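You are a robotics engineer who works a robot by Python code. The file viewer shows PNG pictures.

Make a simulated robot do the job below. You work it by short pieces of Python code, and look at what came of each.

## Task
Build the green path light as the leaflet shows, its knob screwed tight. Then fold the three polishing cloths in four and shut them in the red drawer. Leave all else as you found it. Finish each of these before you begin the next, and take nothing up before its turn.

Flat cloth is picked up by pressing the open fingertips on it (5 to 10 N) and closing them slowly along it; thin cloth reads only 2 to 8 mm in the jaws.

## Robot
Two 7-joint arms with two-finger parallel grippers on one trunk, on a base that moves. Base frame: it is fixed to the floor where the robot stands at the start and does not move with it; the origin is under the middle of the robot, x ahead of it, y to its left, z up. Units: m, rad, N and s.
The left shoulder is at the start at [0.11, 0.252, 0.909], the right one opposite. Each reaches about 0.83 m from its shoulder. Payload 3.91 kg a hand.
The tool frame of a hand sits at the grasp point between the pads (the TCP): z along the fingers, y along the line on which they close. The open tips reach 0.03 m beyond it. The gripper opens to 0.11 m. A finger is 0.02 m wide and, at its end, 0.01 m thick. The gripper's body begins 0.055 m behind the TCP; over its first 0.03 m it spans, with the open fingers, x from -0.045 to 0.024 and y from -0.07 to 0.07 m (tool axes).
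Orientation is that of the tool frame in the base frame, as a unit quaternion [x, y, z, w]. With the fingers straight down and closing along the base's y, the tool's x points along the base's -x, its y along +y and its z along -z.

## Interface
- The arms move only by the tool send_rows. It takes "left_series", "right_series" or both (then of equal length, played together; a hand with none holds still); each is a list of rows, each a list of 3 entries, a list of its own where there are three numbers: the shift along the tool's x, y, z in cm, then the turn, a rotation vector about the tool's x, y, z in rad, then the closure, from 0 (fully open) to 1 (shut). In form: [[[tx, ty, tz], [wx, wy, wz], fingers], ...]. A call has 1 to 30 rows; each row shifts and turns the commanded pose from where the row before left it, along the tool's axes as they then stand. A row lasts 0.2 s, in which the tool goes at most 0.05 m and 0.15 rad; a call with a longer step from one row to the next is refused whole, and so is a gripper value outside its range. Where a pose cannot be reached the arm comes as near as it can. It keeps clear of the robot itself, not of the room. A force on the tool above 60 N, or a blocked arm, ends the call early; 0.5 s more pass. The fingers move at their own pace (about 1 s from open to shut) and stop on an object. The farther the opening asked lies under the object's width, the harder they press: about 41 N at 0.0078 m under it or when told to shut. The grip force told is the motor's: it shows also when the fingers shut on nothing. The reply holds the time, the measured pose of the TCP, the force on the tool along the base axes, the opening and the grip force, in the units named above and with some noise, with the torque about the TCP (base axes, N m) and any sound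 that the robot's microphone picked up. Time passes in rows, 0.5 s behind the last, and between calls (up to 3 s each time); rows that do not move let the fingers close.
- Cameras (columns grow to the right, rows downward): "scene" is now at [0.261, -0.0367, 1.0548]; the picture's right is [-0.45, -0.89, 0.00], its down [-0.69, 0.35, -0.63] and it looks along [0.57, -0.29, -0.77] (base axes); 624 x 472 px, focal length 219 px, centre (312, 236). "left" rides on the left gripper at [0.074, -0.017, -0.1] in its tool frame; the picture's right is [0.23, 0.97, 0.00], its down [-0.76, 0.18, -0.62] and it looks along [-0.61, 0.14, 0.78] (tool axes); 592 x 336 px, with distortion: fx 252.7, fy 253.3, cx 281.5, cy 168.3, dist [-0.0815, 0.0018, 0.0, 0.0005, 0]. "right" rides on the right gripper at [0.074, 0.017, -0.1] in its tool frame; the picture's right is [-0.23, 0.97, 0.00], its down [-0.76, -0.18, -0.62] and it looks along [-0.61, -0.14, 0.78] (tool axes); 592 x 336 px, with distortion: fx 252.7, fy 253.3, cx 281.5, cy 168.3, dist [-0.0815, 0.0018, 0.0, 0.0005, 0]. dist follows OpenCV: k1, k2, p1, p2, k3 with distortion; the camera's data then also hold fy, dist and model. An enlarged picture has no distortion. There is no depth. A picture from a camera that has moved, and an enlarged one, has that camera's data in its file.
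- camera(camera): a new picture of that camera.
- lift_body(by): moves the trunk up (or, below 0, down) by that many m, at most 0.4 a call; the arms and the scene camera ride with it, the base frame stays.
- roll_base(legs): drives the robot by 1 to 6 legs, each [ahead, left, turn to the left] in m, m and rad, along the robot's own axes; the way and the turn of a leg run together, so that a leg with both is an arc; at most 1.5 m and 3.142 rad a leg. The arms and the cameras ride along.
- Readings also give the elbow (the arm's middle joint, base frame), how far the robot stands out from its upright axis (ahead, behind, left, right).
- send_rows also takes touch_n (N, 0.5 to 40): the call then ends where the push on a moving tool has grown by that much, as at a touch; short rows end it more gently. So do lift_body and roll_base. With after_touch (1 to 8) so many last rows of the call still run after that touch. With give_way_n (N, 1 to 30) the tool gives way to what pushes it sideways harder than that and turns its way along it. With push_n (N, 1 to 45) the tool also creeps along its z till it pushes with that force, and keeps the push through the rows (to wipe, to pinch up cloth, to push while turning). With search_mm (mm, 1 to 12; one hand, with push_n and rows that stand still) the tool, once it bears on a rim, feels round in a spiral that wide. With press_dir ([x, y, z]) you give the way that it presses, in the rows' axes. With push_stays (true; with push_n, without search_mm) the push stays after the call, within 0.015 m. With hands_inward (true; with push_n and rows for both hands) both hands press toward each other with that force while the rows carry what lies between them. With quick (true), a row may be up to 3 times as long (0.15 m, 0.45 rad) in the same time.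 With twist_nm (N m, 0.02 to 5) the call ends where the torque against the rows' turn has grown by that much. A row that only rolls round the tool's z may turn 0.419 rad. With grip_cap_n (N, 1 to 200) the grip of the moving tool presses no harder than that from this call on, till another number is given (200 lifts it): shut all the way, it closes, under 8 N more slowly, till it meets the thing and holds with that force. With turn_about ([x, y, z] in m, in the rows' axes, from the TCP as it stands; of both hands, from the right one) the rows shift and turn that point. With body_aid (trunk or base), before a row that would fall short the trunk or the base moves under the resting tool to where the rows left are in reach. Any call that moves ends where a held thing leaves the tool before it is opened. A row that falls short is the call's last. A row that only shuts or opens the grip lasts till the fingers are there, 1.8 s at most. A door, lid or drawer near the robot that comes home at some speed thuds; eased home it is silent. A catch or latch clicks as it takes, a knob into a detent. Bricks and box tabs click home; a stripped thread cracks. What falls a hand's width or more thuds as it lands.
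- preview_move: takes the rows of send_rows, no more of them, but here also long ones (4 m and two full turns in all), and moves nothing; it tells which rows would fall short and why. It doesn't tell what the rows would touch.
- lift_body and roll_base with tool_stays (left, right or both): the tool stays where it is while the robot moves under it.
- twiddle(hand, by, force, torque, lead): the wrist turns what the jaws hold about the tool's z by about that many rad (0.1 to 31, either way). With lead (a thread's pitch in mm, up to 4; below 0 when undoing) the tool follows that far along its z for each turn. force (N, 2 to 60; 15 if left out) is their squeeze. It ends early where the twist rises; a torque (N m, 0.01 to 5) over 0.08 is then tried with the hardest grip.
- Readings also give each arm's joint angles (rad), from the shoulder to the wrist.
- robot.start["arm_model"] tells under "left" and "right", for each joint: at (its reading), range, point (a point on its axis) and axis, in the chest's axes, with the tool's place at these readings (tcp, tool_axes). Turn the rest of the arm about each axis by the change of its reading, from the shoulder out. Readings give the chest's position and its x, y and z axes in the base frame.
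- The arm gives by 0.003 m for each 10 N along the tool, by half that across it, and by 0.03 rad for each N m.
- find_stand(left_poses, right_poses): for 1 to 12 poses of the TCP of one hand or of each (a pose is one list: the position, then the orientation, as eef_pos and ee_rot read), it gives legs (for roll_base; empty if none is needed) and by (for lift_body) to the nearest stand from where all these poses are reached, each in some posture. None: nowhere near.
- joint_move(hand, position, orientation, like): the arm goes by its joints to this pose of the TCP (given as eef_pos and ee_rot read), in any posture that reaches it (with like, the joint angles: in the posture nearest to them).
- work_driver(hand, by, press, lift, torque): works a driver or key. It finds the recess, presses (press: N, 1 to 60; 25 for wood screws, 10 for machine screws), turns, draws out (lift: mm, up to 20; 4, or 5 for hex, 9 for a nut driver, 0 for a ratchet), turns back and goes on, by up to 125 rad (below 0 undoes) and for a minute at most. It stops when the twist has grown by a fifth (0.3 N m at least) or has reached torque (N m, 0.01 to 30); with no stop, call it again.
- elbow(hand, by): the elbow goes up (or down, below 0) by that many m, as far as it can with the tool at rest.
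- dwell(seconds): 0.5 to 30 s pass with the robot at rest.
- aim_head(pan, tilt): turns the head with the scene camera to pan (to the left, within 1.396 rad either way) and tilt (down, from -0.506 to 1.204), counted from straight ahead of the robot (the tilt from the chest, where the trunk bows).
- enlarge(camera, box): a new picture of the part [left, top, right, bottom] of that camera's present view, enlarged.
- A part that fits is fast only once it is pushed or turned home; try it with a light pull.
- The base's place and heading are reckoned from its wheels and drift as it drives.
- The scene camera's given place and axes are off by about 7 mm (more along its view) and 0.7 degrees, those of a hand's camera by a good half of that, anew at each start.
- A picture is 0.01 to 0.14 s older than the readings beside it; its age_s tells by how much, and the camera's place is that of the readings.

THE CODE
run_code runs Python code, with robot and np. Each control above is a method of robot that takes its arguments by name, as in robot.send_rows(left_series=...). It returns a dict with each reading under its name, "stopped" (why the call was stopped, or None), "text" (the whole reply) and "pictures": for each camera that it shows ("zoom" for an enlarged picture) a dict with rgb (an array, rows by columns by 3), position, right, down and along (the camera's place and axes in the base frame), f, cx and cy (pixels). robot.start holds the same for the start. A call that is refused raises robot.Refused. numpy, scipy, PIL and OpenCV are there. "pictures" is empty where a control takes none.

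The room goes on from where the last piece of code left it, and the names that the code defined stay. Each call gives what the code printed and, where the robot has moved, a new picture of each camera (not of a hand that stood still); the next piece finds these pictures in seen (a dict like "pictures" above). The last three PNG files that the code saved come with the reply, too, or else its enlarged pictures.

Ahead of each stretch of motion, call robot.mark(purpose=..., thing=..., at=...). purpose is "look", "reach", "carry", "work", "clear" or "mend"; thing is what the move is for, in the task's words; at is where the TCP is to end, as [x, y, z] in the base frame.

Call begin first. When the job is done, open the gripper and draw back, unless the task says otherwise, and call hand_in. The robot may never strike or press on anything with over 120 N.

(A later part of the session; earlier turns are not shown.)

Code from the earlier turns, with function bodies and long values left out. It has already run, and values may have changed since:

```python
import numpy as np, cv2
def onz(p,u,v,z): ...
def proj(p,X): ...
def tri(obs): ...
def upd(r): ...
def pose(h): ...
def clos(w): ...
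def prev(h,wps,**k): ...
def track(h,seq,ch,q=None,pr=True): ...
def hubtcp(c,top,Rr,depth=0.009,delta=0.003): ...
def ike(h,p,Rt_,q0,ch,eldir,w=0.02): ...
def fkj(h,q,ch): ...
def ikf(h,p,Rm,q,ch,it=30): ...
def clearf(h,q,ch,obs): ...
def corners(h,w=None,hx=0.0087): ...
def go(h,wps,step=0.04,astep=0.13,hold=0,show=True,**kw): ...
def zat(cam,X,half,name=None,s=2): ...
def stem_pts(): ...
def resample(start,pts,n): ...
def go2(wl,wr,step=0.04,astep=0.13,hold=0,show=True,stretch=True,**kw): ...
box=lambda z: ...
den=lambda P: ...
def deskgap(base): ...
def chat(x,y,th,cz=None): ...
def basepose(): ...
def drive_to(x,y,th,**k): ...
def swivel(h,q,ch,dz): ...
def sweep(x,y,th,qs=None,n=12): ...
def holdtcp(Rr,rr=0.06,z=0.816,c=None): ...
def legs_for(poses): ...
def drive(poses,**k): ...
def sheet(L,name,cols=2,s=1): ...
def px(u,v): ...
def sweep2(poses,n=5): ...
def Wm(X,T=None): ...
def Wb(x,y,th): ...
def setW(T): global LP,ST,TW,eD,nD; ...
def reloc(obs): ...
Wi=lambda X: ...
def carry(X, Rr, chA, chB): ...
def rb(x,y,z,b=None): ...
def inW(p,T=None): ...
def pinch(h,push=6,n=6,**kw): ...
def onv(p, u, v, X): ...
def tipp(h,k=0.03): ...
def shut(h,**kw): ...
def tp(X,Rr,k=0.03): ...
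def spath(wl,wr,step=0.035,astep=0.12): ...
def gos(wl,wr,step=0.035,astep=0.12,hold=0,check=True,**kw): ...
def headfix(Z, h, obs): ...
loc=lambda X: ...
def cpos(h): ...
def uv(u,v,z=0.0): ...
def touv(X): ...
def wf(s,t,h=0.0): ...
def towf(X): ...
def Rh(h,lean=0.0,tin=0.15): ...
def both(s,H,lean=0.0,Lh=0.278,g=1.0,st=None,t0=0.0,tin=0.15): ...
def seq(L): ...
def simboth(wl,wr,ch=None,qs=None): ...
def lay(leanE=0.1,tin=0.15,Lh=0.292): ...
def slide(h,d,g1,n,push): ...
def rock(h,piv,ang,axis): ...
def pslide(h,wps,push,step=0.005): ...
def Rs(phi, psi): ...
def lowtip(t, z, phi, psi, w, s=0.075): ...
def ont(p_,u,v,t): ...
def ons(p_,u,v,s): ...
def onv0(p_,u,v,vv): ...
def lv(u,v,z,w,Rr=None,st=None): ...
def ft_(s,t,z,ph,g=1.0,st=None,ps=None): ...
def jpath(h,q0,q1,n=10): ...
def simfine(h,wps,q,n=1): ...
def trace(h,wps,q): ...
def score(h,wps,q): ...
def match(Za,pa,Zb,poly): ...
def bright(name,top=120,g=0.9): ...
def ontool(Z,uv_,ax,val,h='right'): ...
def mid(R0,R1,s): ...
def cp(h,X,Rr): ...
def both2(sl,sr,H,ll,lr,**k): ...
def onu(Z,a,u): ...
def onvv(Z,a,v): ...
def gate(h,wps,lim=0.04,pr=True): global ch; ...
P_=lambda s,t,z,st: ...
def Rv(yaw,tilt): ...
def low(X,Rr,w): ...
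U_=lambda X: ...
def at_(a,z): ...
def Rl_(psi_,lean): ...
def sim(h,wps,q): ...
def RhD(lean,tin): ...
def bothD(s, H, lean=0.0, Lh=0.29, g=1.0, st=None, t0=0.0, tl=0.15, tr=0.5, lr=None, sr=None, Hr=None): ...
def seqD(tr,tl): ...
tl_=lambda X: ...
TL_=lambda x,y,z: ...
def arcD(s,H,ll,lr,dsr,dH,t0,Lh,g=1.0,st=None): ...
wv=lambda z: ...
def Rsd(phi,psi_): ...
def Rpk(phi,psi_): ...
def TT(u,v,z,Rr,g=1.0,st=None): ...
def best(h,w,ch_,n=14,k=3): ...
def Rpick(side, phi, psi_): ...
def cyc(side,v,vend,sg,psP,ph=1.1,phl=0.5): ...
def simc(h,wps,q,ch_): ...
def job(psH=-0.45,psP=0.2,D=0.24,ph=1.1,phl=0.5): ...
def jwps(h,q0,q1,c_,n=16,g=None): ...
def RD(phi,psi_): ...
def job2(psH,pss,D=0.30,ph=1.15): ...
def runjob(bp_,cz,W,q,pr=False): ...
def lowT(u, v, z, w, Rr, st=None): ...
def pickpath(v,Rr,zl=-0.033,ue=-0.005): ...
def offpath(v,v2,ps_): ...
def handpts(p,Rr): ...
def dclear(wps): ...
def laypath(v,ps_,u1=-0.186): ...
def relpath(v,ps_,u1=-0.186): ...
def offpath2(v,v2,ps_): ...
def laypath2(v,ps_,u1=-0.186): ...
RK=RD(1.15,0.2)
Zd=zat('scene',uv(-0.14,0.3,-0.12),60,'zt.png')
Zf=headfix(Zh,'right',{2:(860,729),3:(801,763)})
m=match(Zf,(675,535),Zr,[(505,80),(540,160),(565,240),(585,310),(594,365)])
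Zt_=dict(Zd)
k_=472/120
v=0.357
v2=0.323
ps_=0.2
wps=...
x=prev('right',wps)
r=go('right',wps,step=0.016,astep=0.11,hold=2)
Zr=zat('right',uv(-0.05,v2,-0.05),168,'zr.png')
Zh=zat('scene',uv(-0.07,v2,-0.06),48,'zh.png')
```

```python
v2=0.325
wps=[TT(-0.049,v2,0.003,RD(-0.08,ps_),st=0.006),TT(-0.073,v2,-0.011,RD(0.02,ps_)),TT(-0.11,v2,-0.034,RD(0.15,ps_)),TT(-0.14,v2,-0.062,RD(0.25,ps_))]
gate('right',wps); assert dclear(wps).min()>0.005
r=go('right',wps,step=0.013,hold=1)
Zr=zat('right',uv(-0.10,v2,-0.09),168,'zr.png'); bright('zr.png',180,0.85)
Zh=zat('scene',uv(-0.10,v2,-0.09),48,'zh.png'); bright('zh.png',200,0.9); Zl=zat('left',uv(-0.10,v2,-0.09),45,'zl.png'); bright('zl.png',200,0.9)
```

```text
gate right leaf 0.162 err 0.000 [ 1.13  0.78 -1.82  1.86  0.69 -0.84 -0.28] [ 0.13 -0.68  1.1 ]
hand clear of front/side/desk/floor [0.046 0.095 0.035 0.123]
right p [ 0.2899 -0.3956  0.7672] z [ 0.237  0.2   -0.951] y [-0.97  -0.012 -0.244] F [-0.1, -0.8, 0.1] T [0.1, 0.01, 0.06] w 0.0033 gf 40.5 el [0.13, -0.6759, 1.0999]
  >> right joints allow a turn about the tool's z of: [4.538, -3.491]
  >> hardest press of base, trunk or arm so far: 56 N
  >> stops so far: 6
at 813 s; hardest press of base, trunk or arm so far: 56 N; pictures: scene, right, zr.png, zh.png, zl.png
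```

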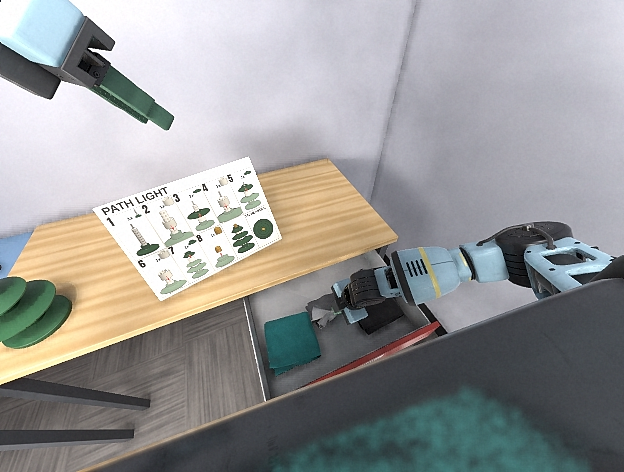

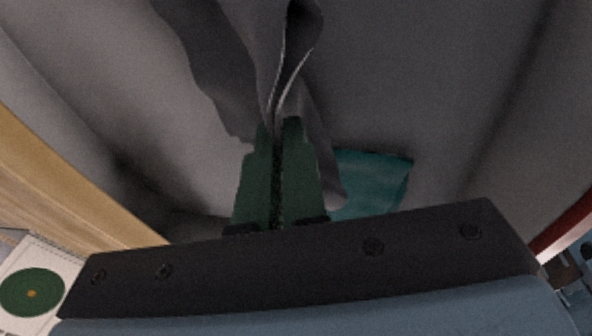

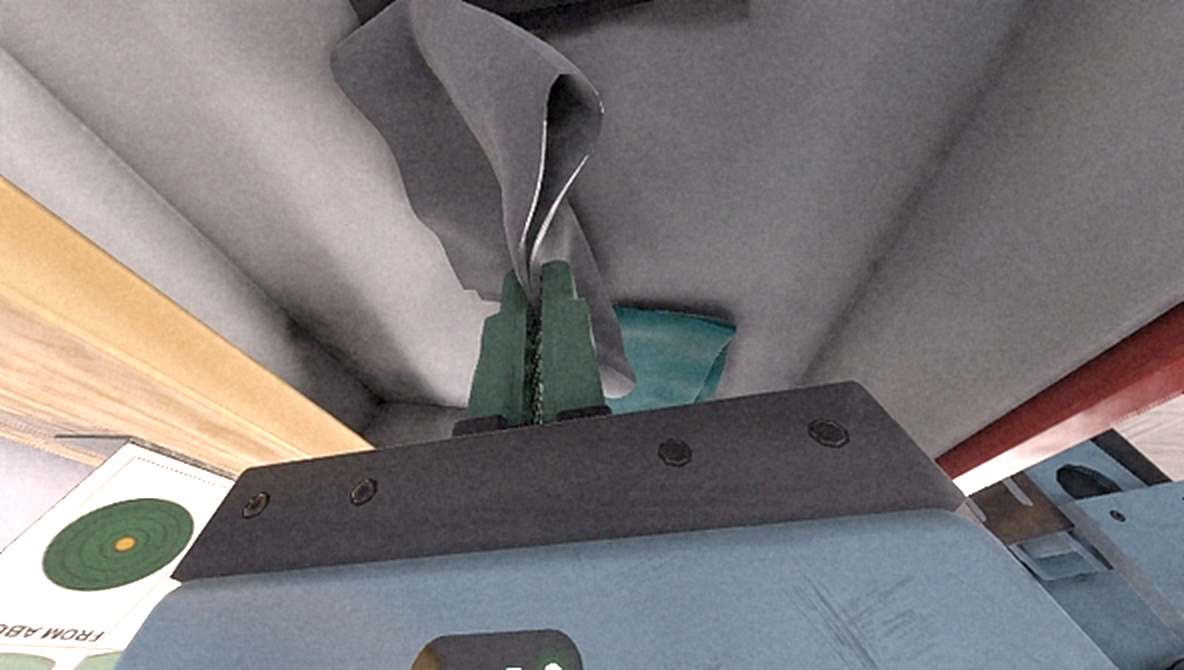

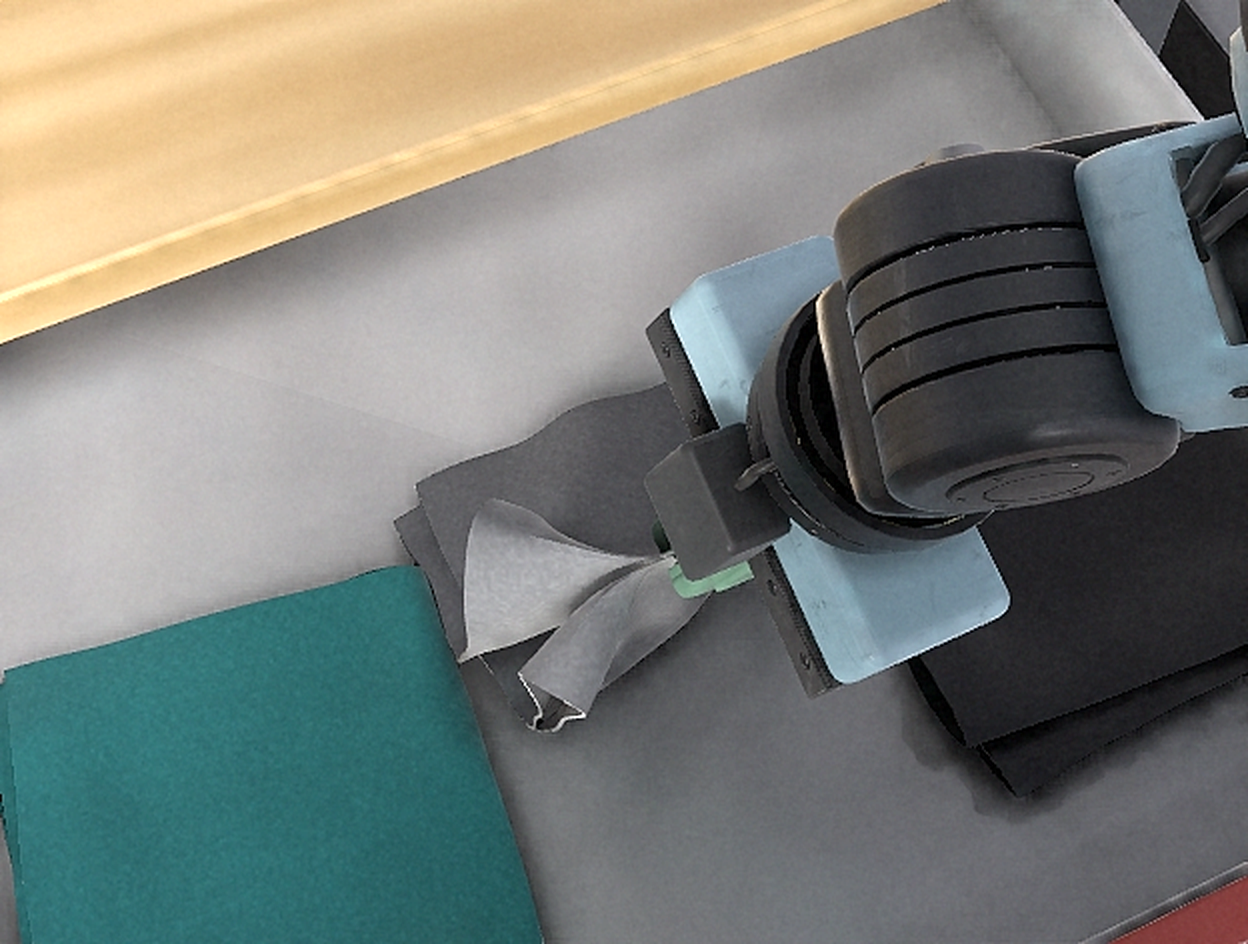

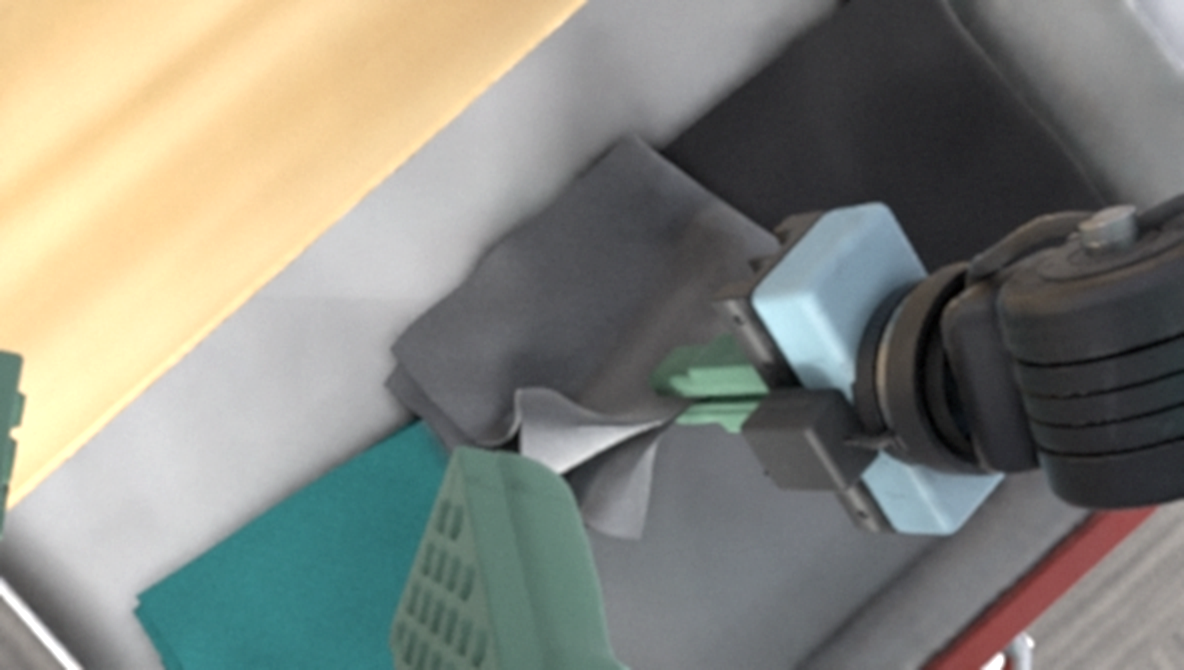

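```python
wps=[TT(-0.159,v2,-0.089,RD(0.33,ps_)),TT(-0.169,v2,-0.108,RD(0.38,ps_))]
gate('right',wps); assert dclear(wps).min()>0.006
r=go('right',wps,step=0.012,hold=1)
Zr=zat('right',uv(-0.13,v2,-0.11),168,'zr.png'); bright('zr.png',160,0.85)
Zh=zat('scene',uv(-0.12,v2,-0.11),48,'zh.png'); bright('zh.png',200,0.9); Zl=zat('left',uv(-0.12,v2,-0.11),45,'zl.png'); bright('zl.png',200,0.9)
```

```text
gate right leaf 0.270 err 0.000 [ 0.92  0.78 -1.79  1.83  0.29 -0.78 -0.1 ] [ 0.09 -0.67  1.06]
hand clear of front/side/desk/floor [0.004 0.094 0.068 0.065]
Traceback (most recent call last):
  File "code375", line 2, in <module>
    gate('right',wps); assert dclear(wps).min()>0.006
                              ^^^^^^^^^^^^^^^^^^^^^^^
AssertionError
at 813 s; hardest press of base, trunk or arm so far: 56 N; pictures: none, as the robot has not moved
```

```python
wps=[TT(-0.158,v2,-0.089,RD(0.29,ps_)),TT(-0.168,v2,-0.108,RD(0.30,ps_))]
gate('right',wps); assert dclear(wps).min()>0.008
r=go('right',wps,step=0.012,hold=1)
Zr=zat('right',uv(-0.13,v2,-0.11),168,'zr.png'); bright('zr.png',160,0.85)
Zh=zat('scene',uv(-0.12,v2,-0.11),48,'zh.png'); bright('zh.png',200,0.9); Zl=zat('left',uv(-0.12,v2,-0.11),45,'zl.png'); bright('zl.png',200,0.9)
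```

```text
gate right leaf 0.267 err 0.000 [ 0.98  0.76 -1.81  1.81  0.46 -0.78 -0.17] [ 0.11 -0.67  1.07]
hand clear of front/side/desk/floor [0.011 0.094 0.067 0.072]
right p [ 0.26   -0.3958  0.7204] z [ 0.282  0.202 -0.938] y [-0.956 -0.017 -0.291] F [-0.4, -0.4, 0.5] T [0.03, -0.03, 0.02] w 0.0033 gf 41.0 el [0.11, -0.671, 1.0709]
  >> right joints allow a turn about the tool's z of: [4.712, -3.665]
  >> hardest press of base, trunk or arm so far: 56 N
  >> stops so far: 6
at 814 s; hardest press of base, trunk or arm so far: 56 N; pictures: scene, right, zr.png, zh.png, zl.png
```

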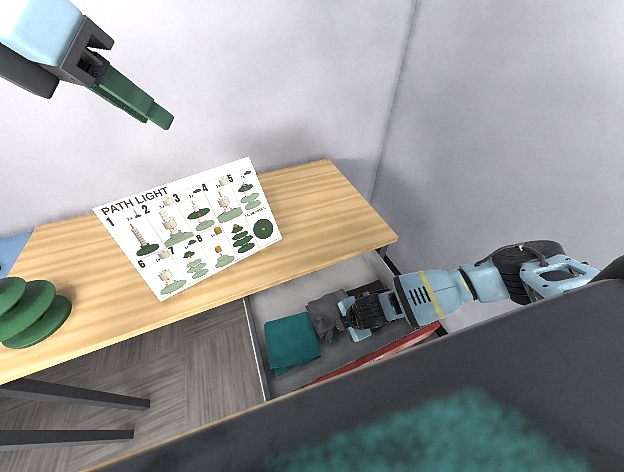

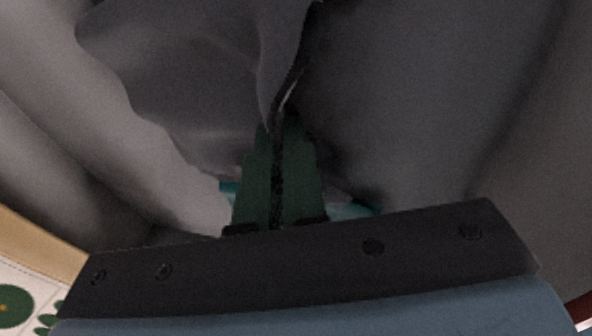

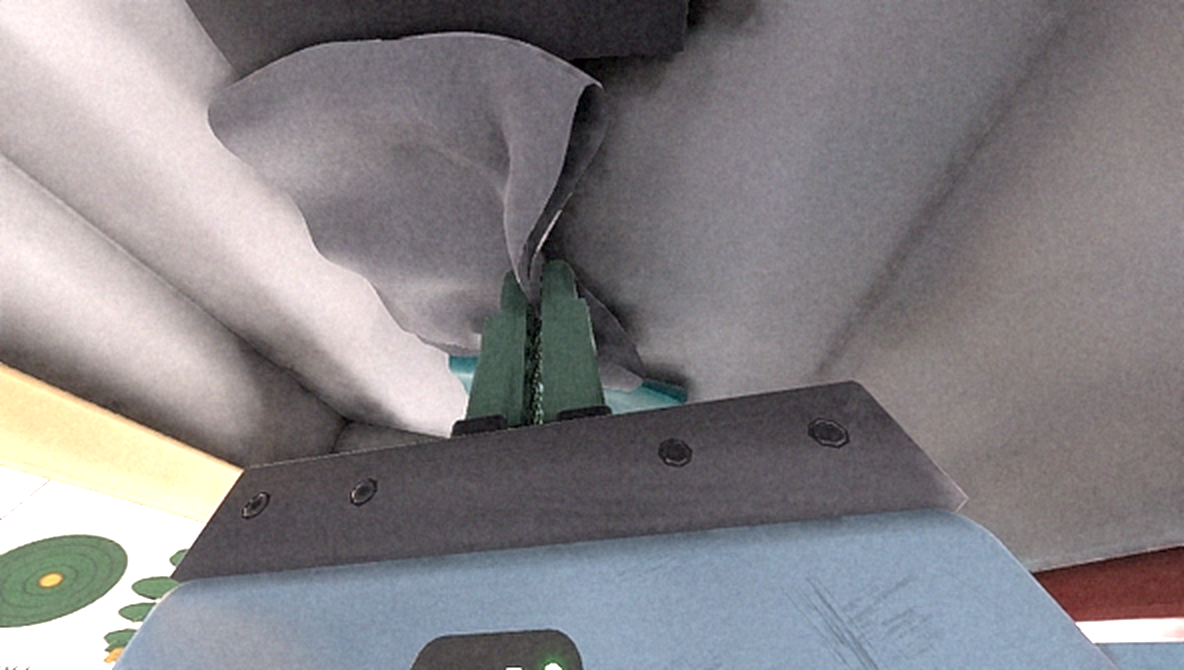

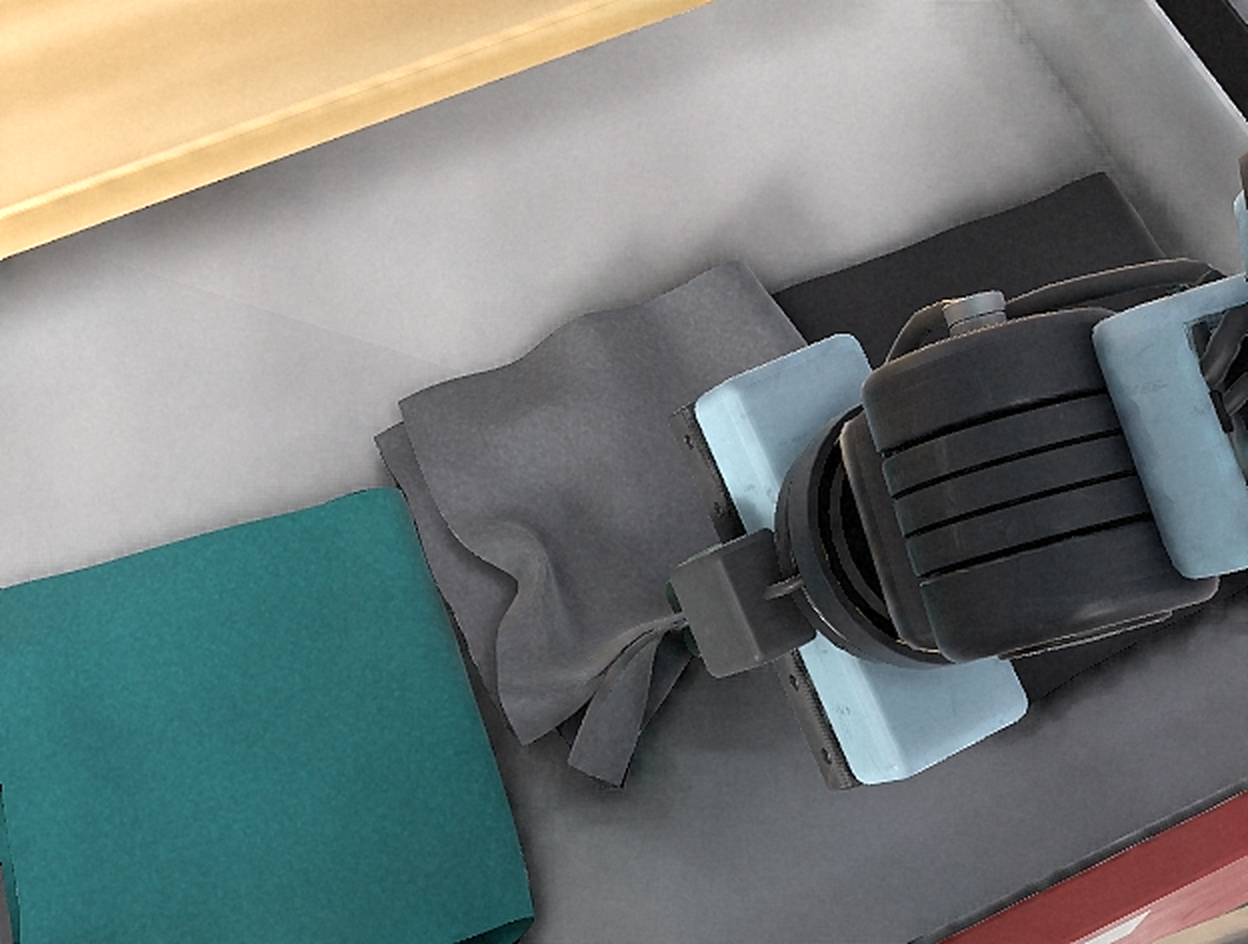

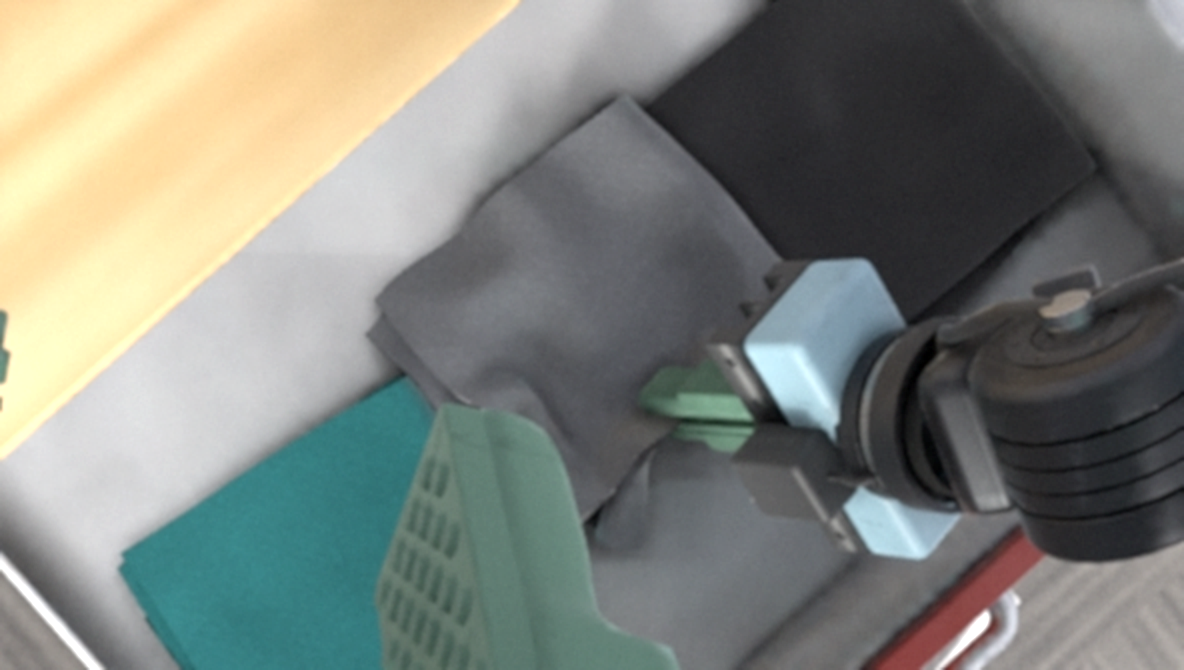

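```python
wps=[TT(-0.172,v2,-0.106,RD(0.27,ps_),g=clos(0.022),st=0.0025),TT(-0.176,v2,-0.100,RD(0.2,ps_),g=clos(0.068),st=0.0019)]
up=[TT(-0.176,v2,-0.06,RD(0.2,ps_),g=clos(0.066),st=0.022)]
gate('right',wps+up); assert dclear(wps+up).min()>0.006
robot.mark(purpose='clear',thing='folded grey polishing cloth',at=[float(x) for x in up[-1][0]])
r=go('right',wps+[(None,None,None)]+up,hold=0)
Zr=zat('right',uv(-0.13,v2,-0.12),168,'zr.png'); bright('zr.png',160,0.85)
Zh=zat('scene',uv(-0.12,v2,-0.11),48,'zh.png'); bright('zh.png',200,0.9); Zl=zat('left',uv(-0.12,v2,-0.11),55,'zl.png'); bright('zl.png',200,0.9)
```

```text
gate right leaf 0.281 err 0.000 [ 1.12  0.81 -1.84  1.95  0.68 -0.88 -0.24] [ 0.12 -0.69  1.1 ]
hand clear of front/side/desk/floor [0.01  0.094 0.093 0.075]
right p [ 0.2553 -0.3972  0.7688] z [ 0.196  0.204 -0.959] y [-0.979 -0.02  -0.204] F [-0.2, -0.8, 0.2] T [0.1, -0.06, 0.03] w 0.0648 gf 0.0 el [0.1181, -0.686, 1.1008]
  >> right joints allow a turn about the tool's z of: [4.538, -3.316]
  >> hardest press of base, trunk or arm so far: 56 N
  >> stops so far: 6
at 817 s; hardest press of base, trunk or arm so far: 56 N; pictures: scene, right, zr.png, zh.png, zl.png
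```

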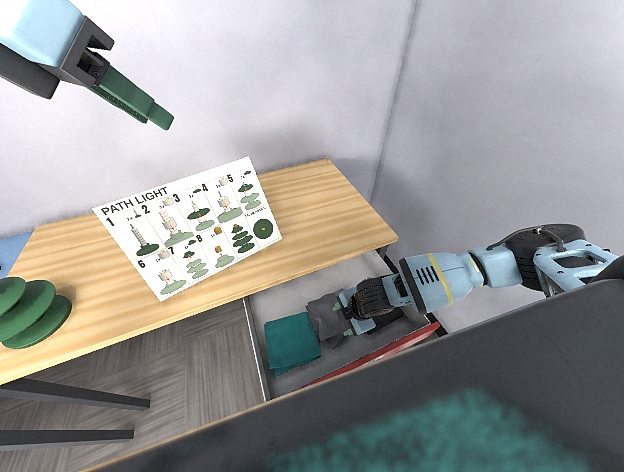

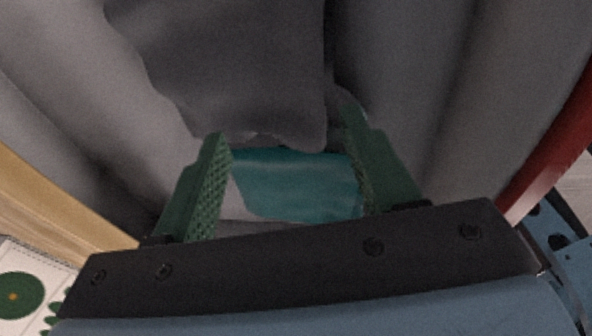

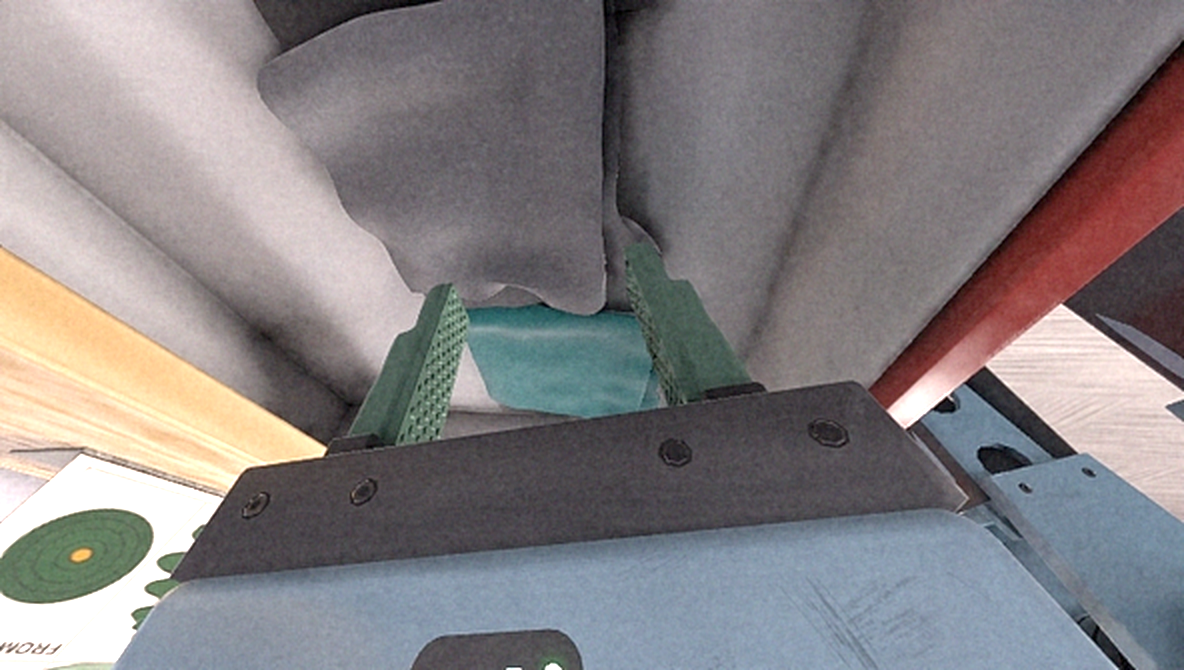

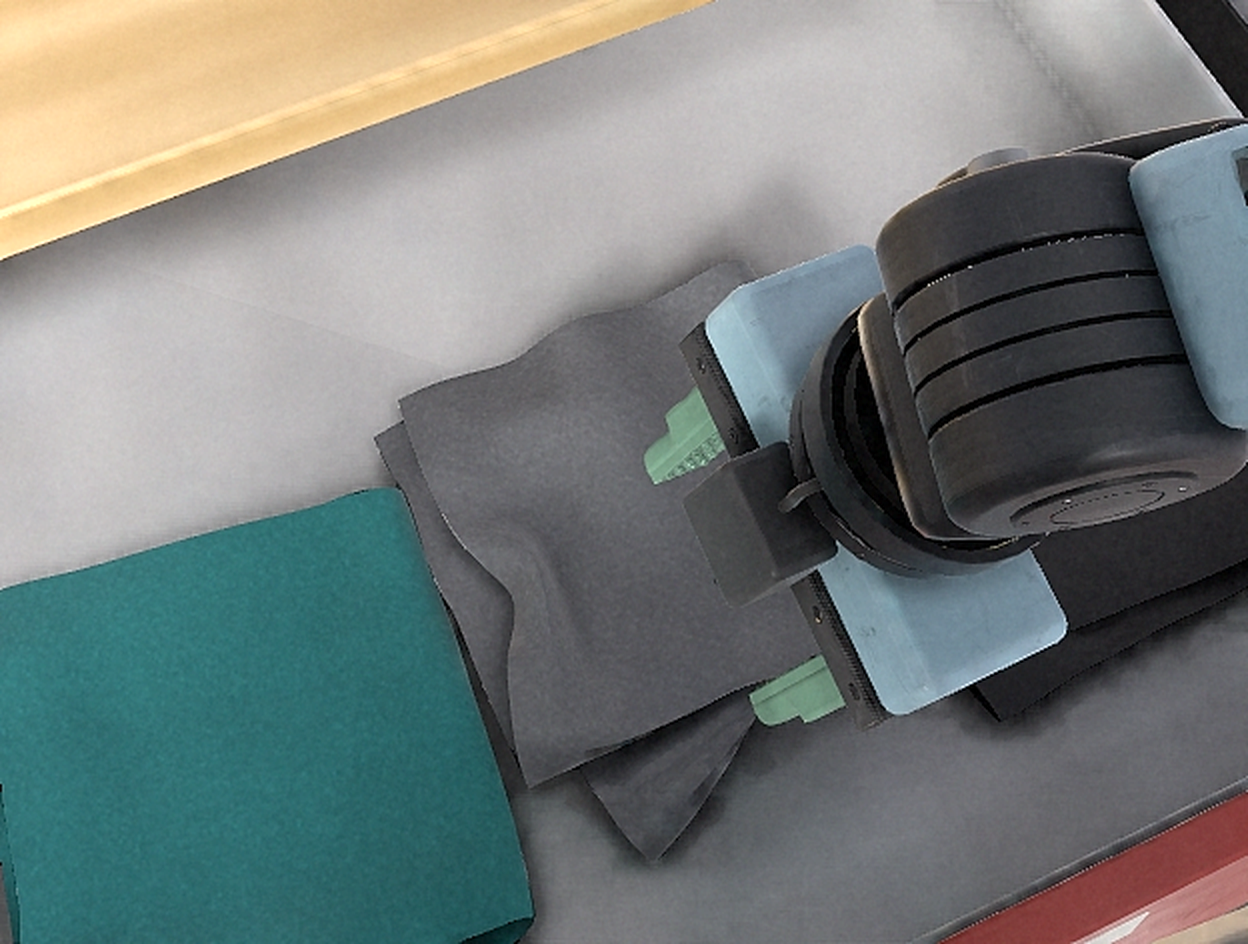

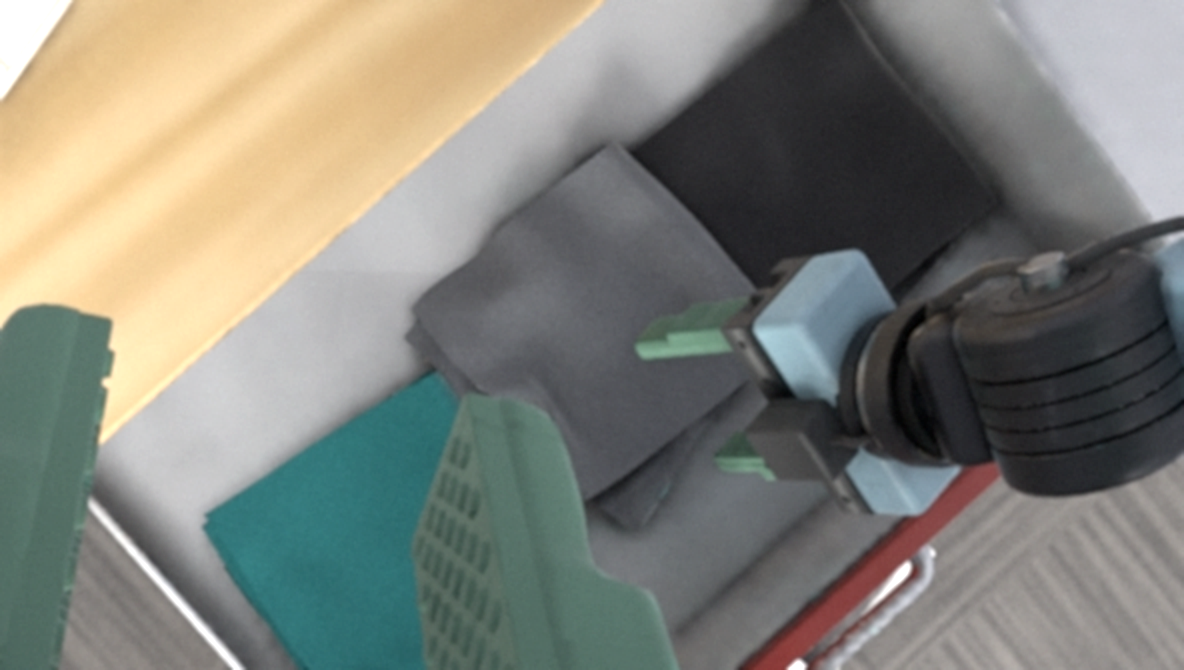

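```python
Zh=zat('scene',uv(-0.15,0.36,-0.12),30,'zh.png'); bright('zh.png',150,0.9); Zl=zat('left',uv(-0.17,0.35,-0.12),28,'zl.png'); bright('zl.png',160,0.9)
Zr=zat('right',uv(-0.19,0.36,-0.12),70,'zr.png'); bright('zr.png',120,0.9)
print(((proj(Zh,corners('right'))+0.25)*2).round(0).tolist())
```

```text
[[830.0, 246.0], [756.0, 275.0], [977.0, 571.0], [901.0, 605.0]]
at 817 s; hardest press of base, trunk or arm so far: 56 N; pictures: zh.png, zl.png, zr.png
```

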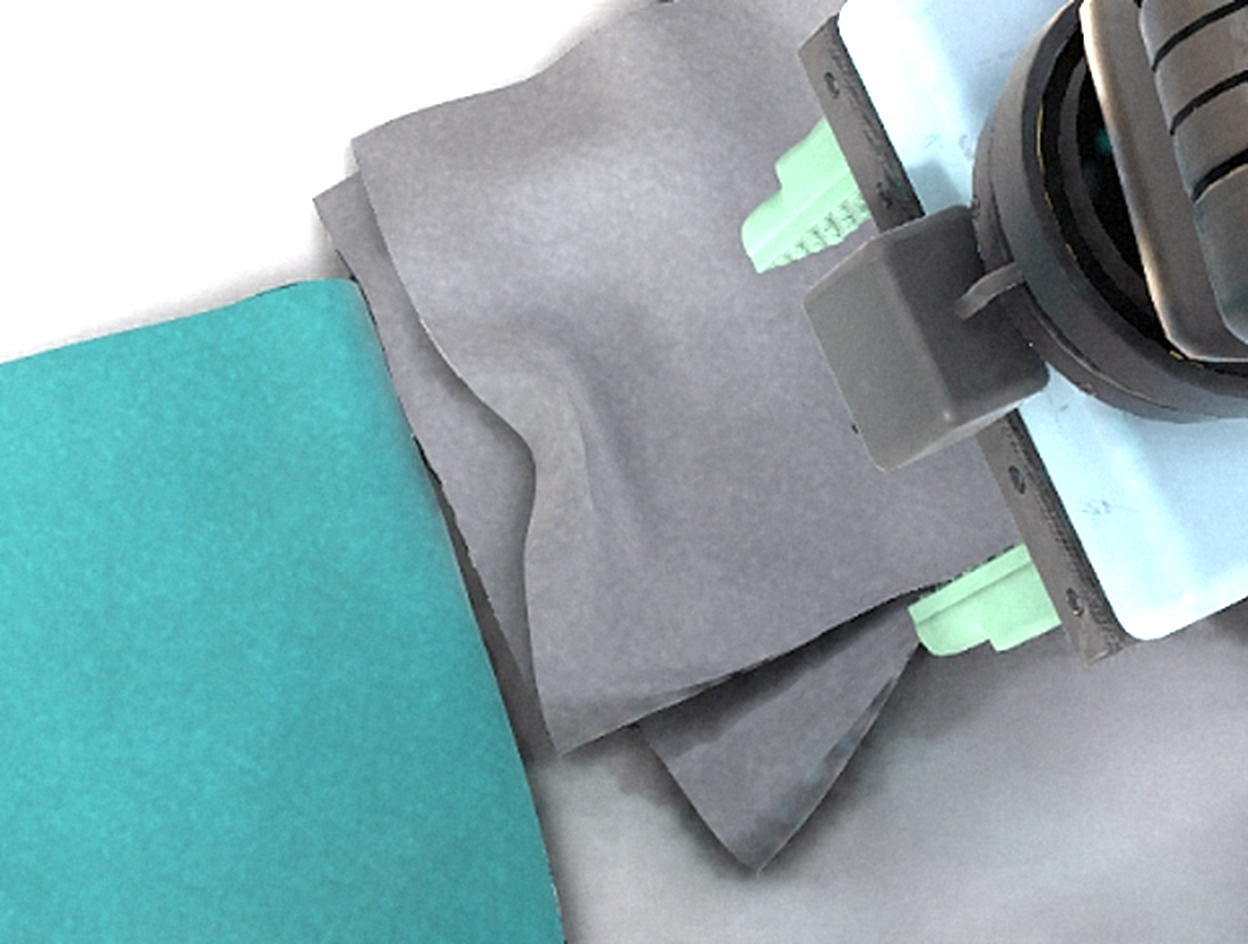

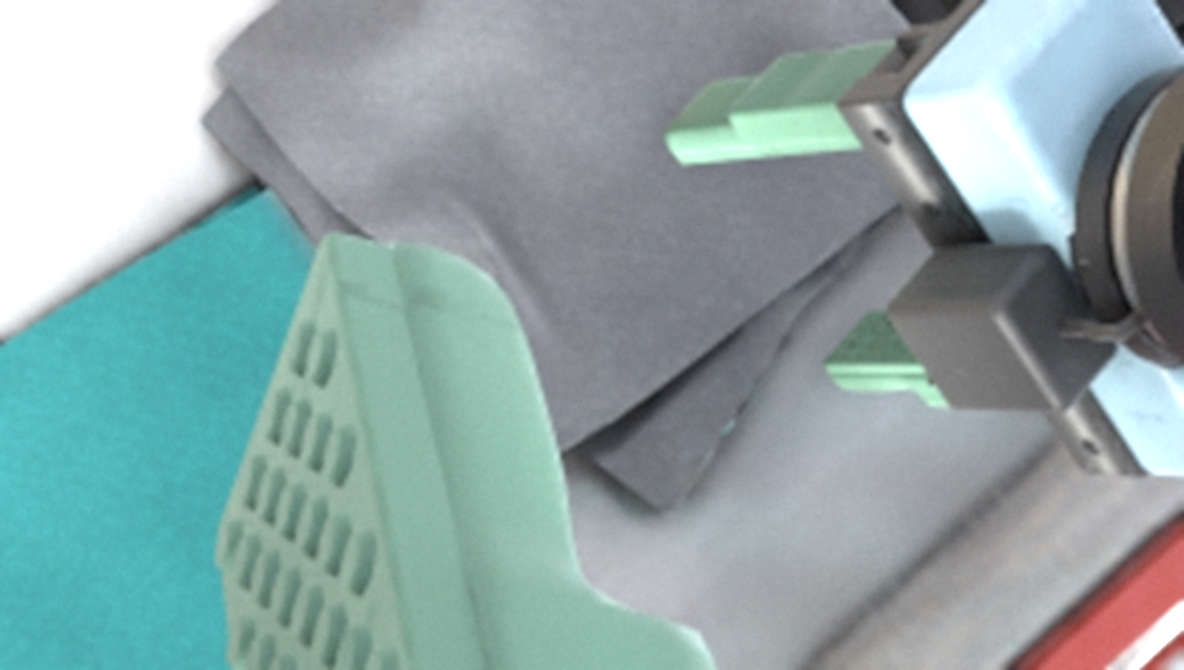

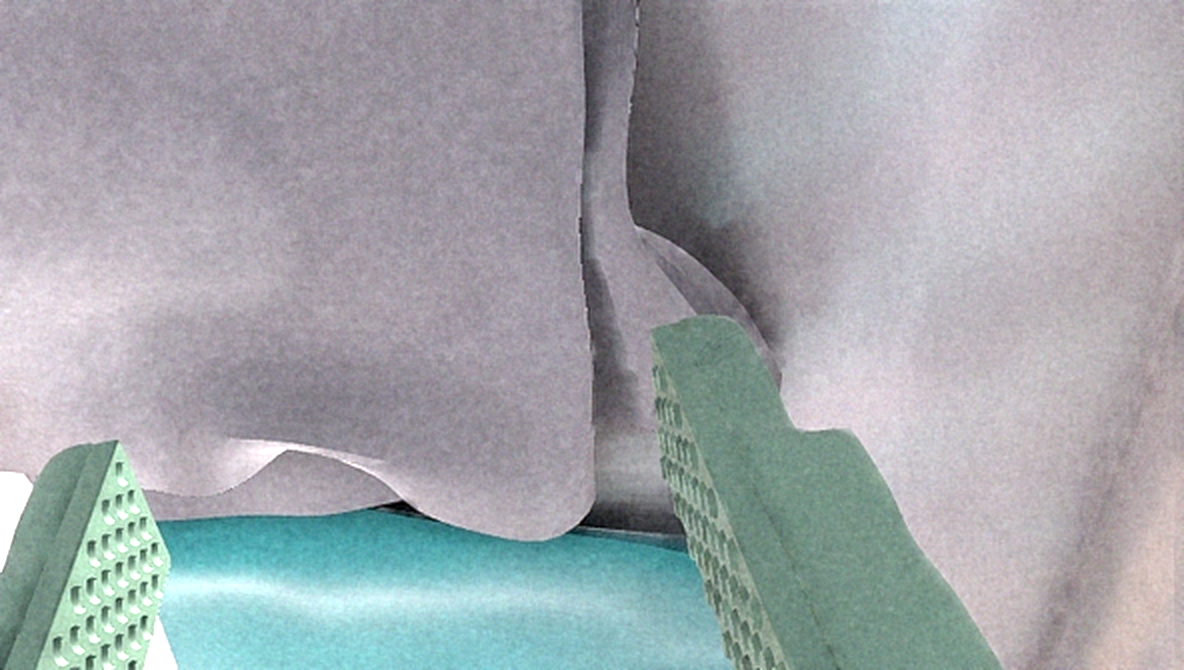

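```python
Zf=headfix(Zh,'right',{1:(760,272),3:(908,607)})
for nm,a,b in [('low FL',(757,872),(663,512)),('top farL',(352,140),(216,66)),('3rd farL',(313,200),(202,122))]:
    X,e=tri([(Zf,*px(*a)),(Zl,*px(*b))]); print(nm,U_(X),e)
X,e=tri([(Zf,*px(560,753)),(Zr,*px(560,535))]); print('up FL',U_(X),e)
X,e=tri([(Zf,*px(530,450)),(Zr,*px(290,449))]); print('pucker',U_(X),e)
for nm,a,z_ in [('low FL',(757,872),-0.118),('low left edge',(637,722),-0.12),('low front',(918,645),-0.12),('up FL',(560,753),-0.108),('up front',(1020,545),-0.112)]: print(nm,U_(onz(Zf,*px(*a),0.8+z_)))
```

```text
offset [ 6. -1.]
low FL [-0.2225  0.3629 -0.1406] [0.0041, 0.0041]
top farL [-0.0472  0.3792 -0.1397] [0.0057, 0.0057]
3rd farL [-0.0561  0.392  -0.1417] [0.0061, 0.0061]
up FL [-0.1888  0.3978 -0.113 ] [0.0058, 0.0058]
pucker [-0.1333  0.3778 -0.1194] [0.0028, 0.0028]
low FL [-0.2281  0.3706 -0.118 ]
low left edge [-0.1937  0.3802 -0.12  ]
low front [-0.2025  0.3215 -0.12  ]
up FL [-0.196   0.3983 -0.108 ]
up front [-0.1951  0.295  -0.112 ]
at 817 s; hardest press of base, trunk or arm so far: 56 N; pictures: none, as the robot has not moved
```

```python
RN=RD(-0.28,0.05)
wps=[TT(-0.215,0.355,-0.07,RD(-0.15,0.08),g=clos(0.02)),TT(-0.225,0.363,-0.104,RN,g=1.0)]
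dn=[TT(-0.225,0.363,-0.126,RN,g=1.0)]; sl=[TT(-0.216,0.386,-0.123,RN,g=1.0)]
gate('right',wps+dn+sl); assert dclear(wps+dn+sl).min()>0.008
robot.mark(purpose='mend',thing='grey polishing cloth: corner of its lower half',at=[float(x) for x in sl[0][0]])
r=go('right',wps,step=0.014,astep=0.09,hold=1)
Zr=zat('right',uv(-0.215,0.365,-0.12),90,'zr.png'); bright('zr.png',130,0.9)
Zh=zat('scene',uv(-0.19,0.36,-0.12),30,'zh.png'); bright('zh.png',150,0.9)
print(((proj(Zh,[uv(-0.218,0.353,-0.122),uv(-0.218,0.373,-0.122)])+0.25)*2).round(0).tolist(),((proj(Zh,corners('right'))+0.25)*2).round(0).tolist(),((proj(Zr,[uv(-0.218,0.353,-0.122),uv(-0.218,0.373,-0.122)])+0.25)*2).round(0).tolist())
```

```text
gate right leaf 0.247 err 0.000 [ 1.09  0.42 -1.86  1.5   1.25 -1.11 -0.47] [ 0.18 -0.58  1.06]
hand clear of front/side/desk/floor [0.009 0.104 0.083 0.061]
right p [ 0.2206 -0.3542  0.7248] z [-0.28   0.043 -0.959] y [-0.96  -0.016  0.28 ] F [-0.6, -0.8, 0.2] T [0.1, -0.12, -0.01] w 0.0 gf 31.1 el [0.174, -0.604, 1.0717]
  >> right joints allow a turn about the tool's z of: [4.363, -2.618]
  >> hardest press of base, trunk or arm so far: 56 N
  >> stops so far: 6
[[721.0, 600.0], [629.0, 643.0]] [[735.0, 610.0], [653.0, 646.0], [735.0, 610.0], [653.0, 646.0]] [[599.0, 280.0], [628.0, 376.0]]
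at 819 s; hardest press of base, trunk or arm so far: 56 N; pictures: scene, right, zr.png, zh.png
```

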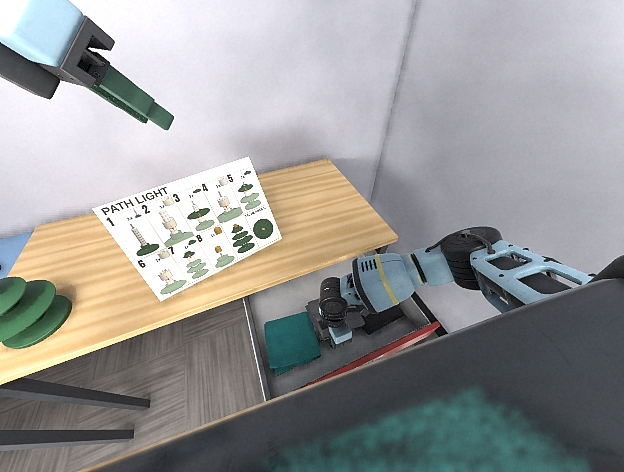

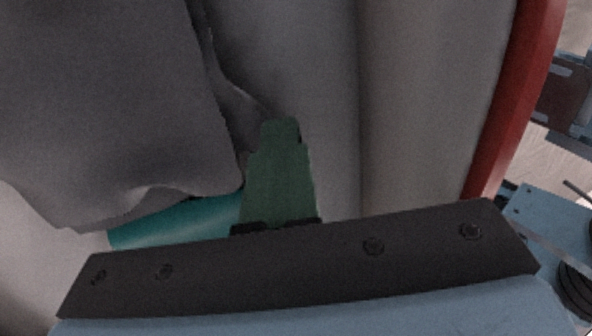

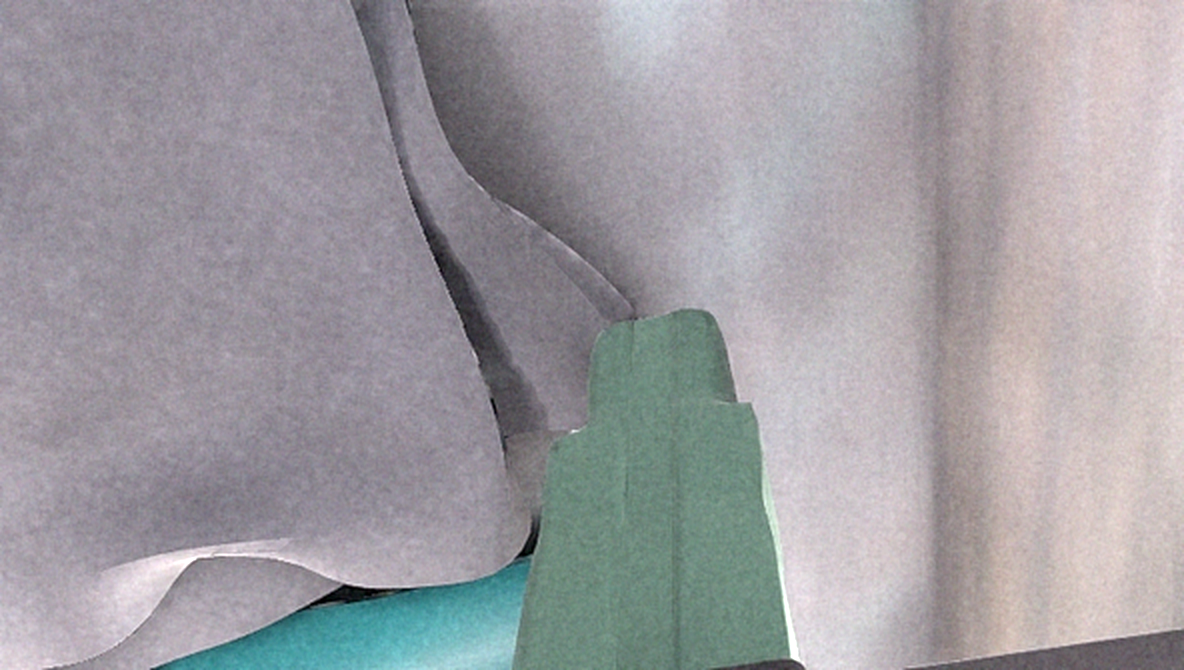

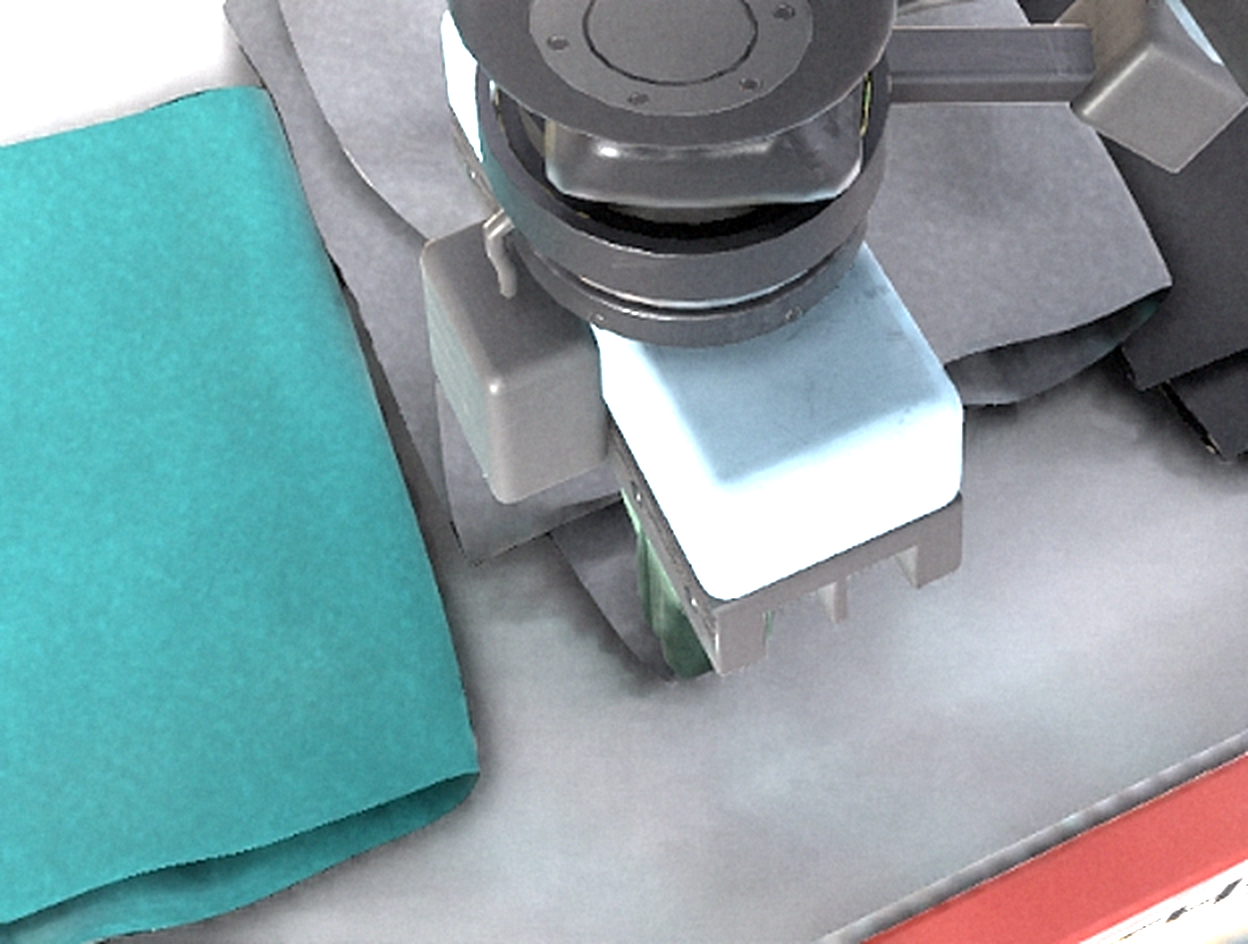

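```python
print(pose('right'))
print(touv(tipp('right')) if True else None)
```

```text
(array([ 0.2206, -0.3542,  0.7248]), Rotation.from_matrix(array([[ 0.0034, -0.9599, -0.2803],
                            [-0.9989, -0.0162,  0.0434],
                            [-0.0462,  0.2798, -0.9589]])))
[-0.2243  0.3632 -0.104 ]
at 819 s; hardest press of base, trunk or arm so far: 56 N; pictures: none, as the robot has not moved
```

```python
p,Rr=pose('right')
tpt=touv(tipp('right'))
robot.mark(purpose='mend',thing='grey polishing cloth',at=[float(x) for x in tp(uv(tpt[0]+0.009,tpt[1]+0.022,-0.124),Rr)])
dn=[TT(tpt[0],tpt[1],-0.126,Rr)]
r=go('right',dn,step=0.003,touch_n=1.5)
print(U_(tipp('right')))
```

```text
STOPPED: stopped in row 8 (right hand): the force on the tool changed by as much as was asked; the commanded pose now lies on the row's line, as far along as the tool got
right p [ 0.2202 -0.3537  0.7038] z [-0.28   0.046 -0.959] y [-0.96  -0.017  0.28 ] F [-0.4, -0.5, 2.0] T [0.07, -0.1, 0.01] w 0.0 gf 31.7 el [0.171, -0.595, 1.0608]
  >> right joints allow a turn about the tool's z of: [3.665, -2.443]
  >> hardest press of base, trunk or arm so far: 56 N
  >> stops so far: 6
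  >> stopped in row 8 (right hand): the force on the tool changed by as much as was asked; the commanded pose now lies on the row's line, as far along as the tool got
[-0.2247  0.3638 -0.125 ]
at 821 s; hardest press of base, trunk or arm so far: 56 N; pictures: scene, right
```

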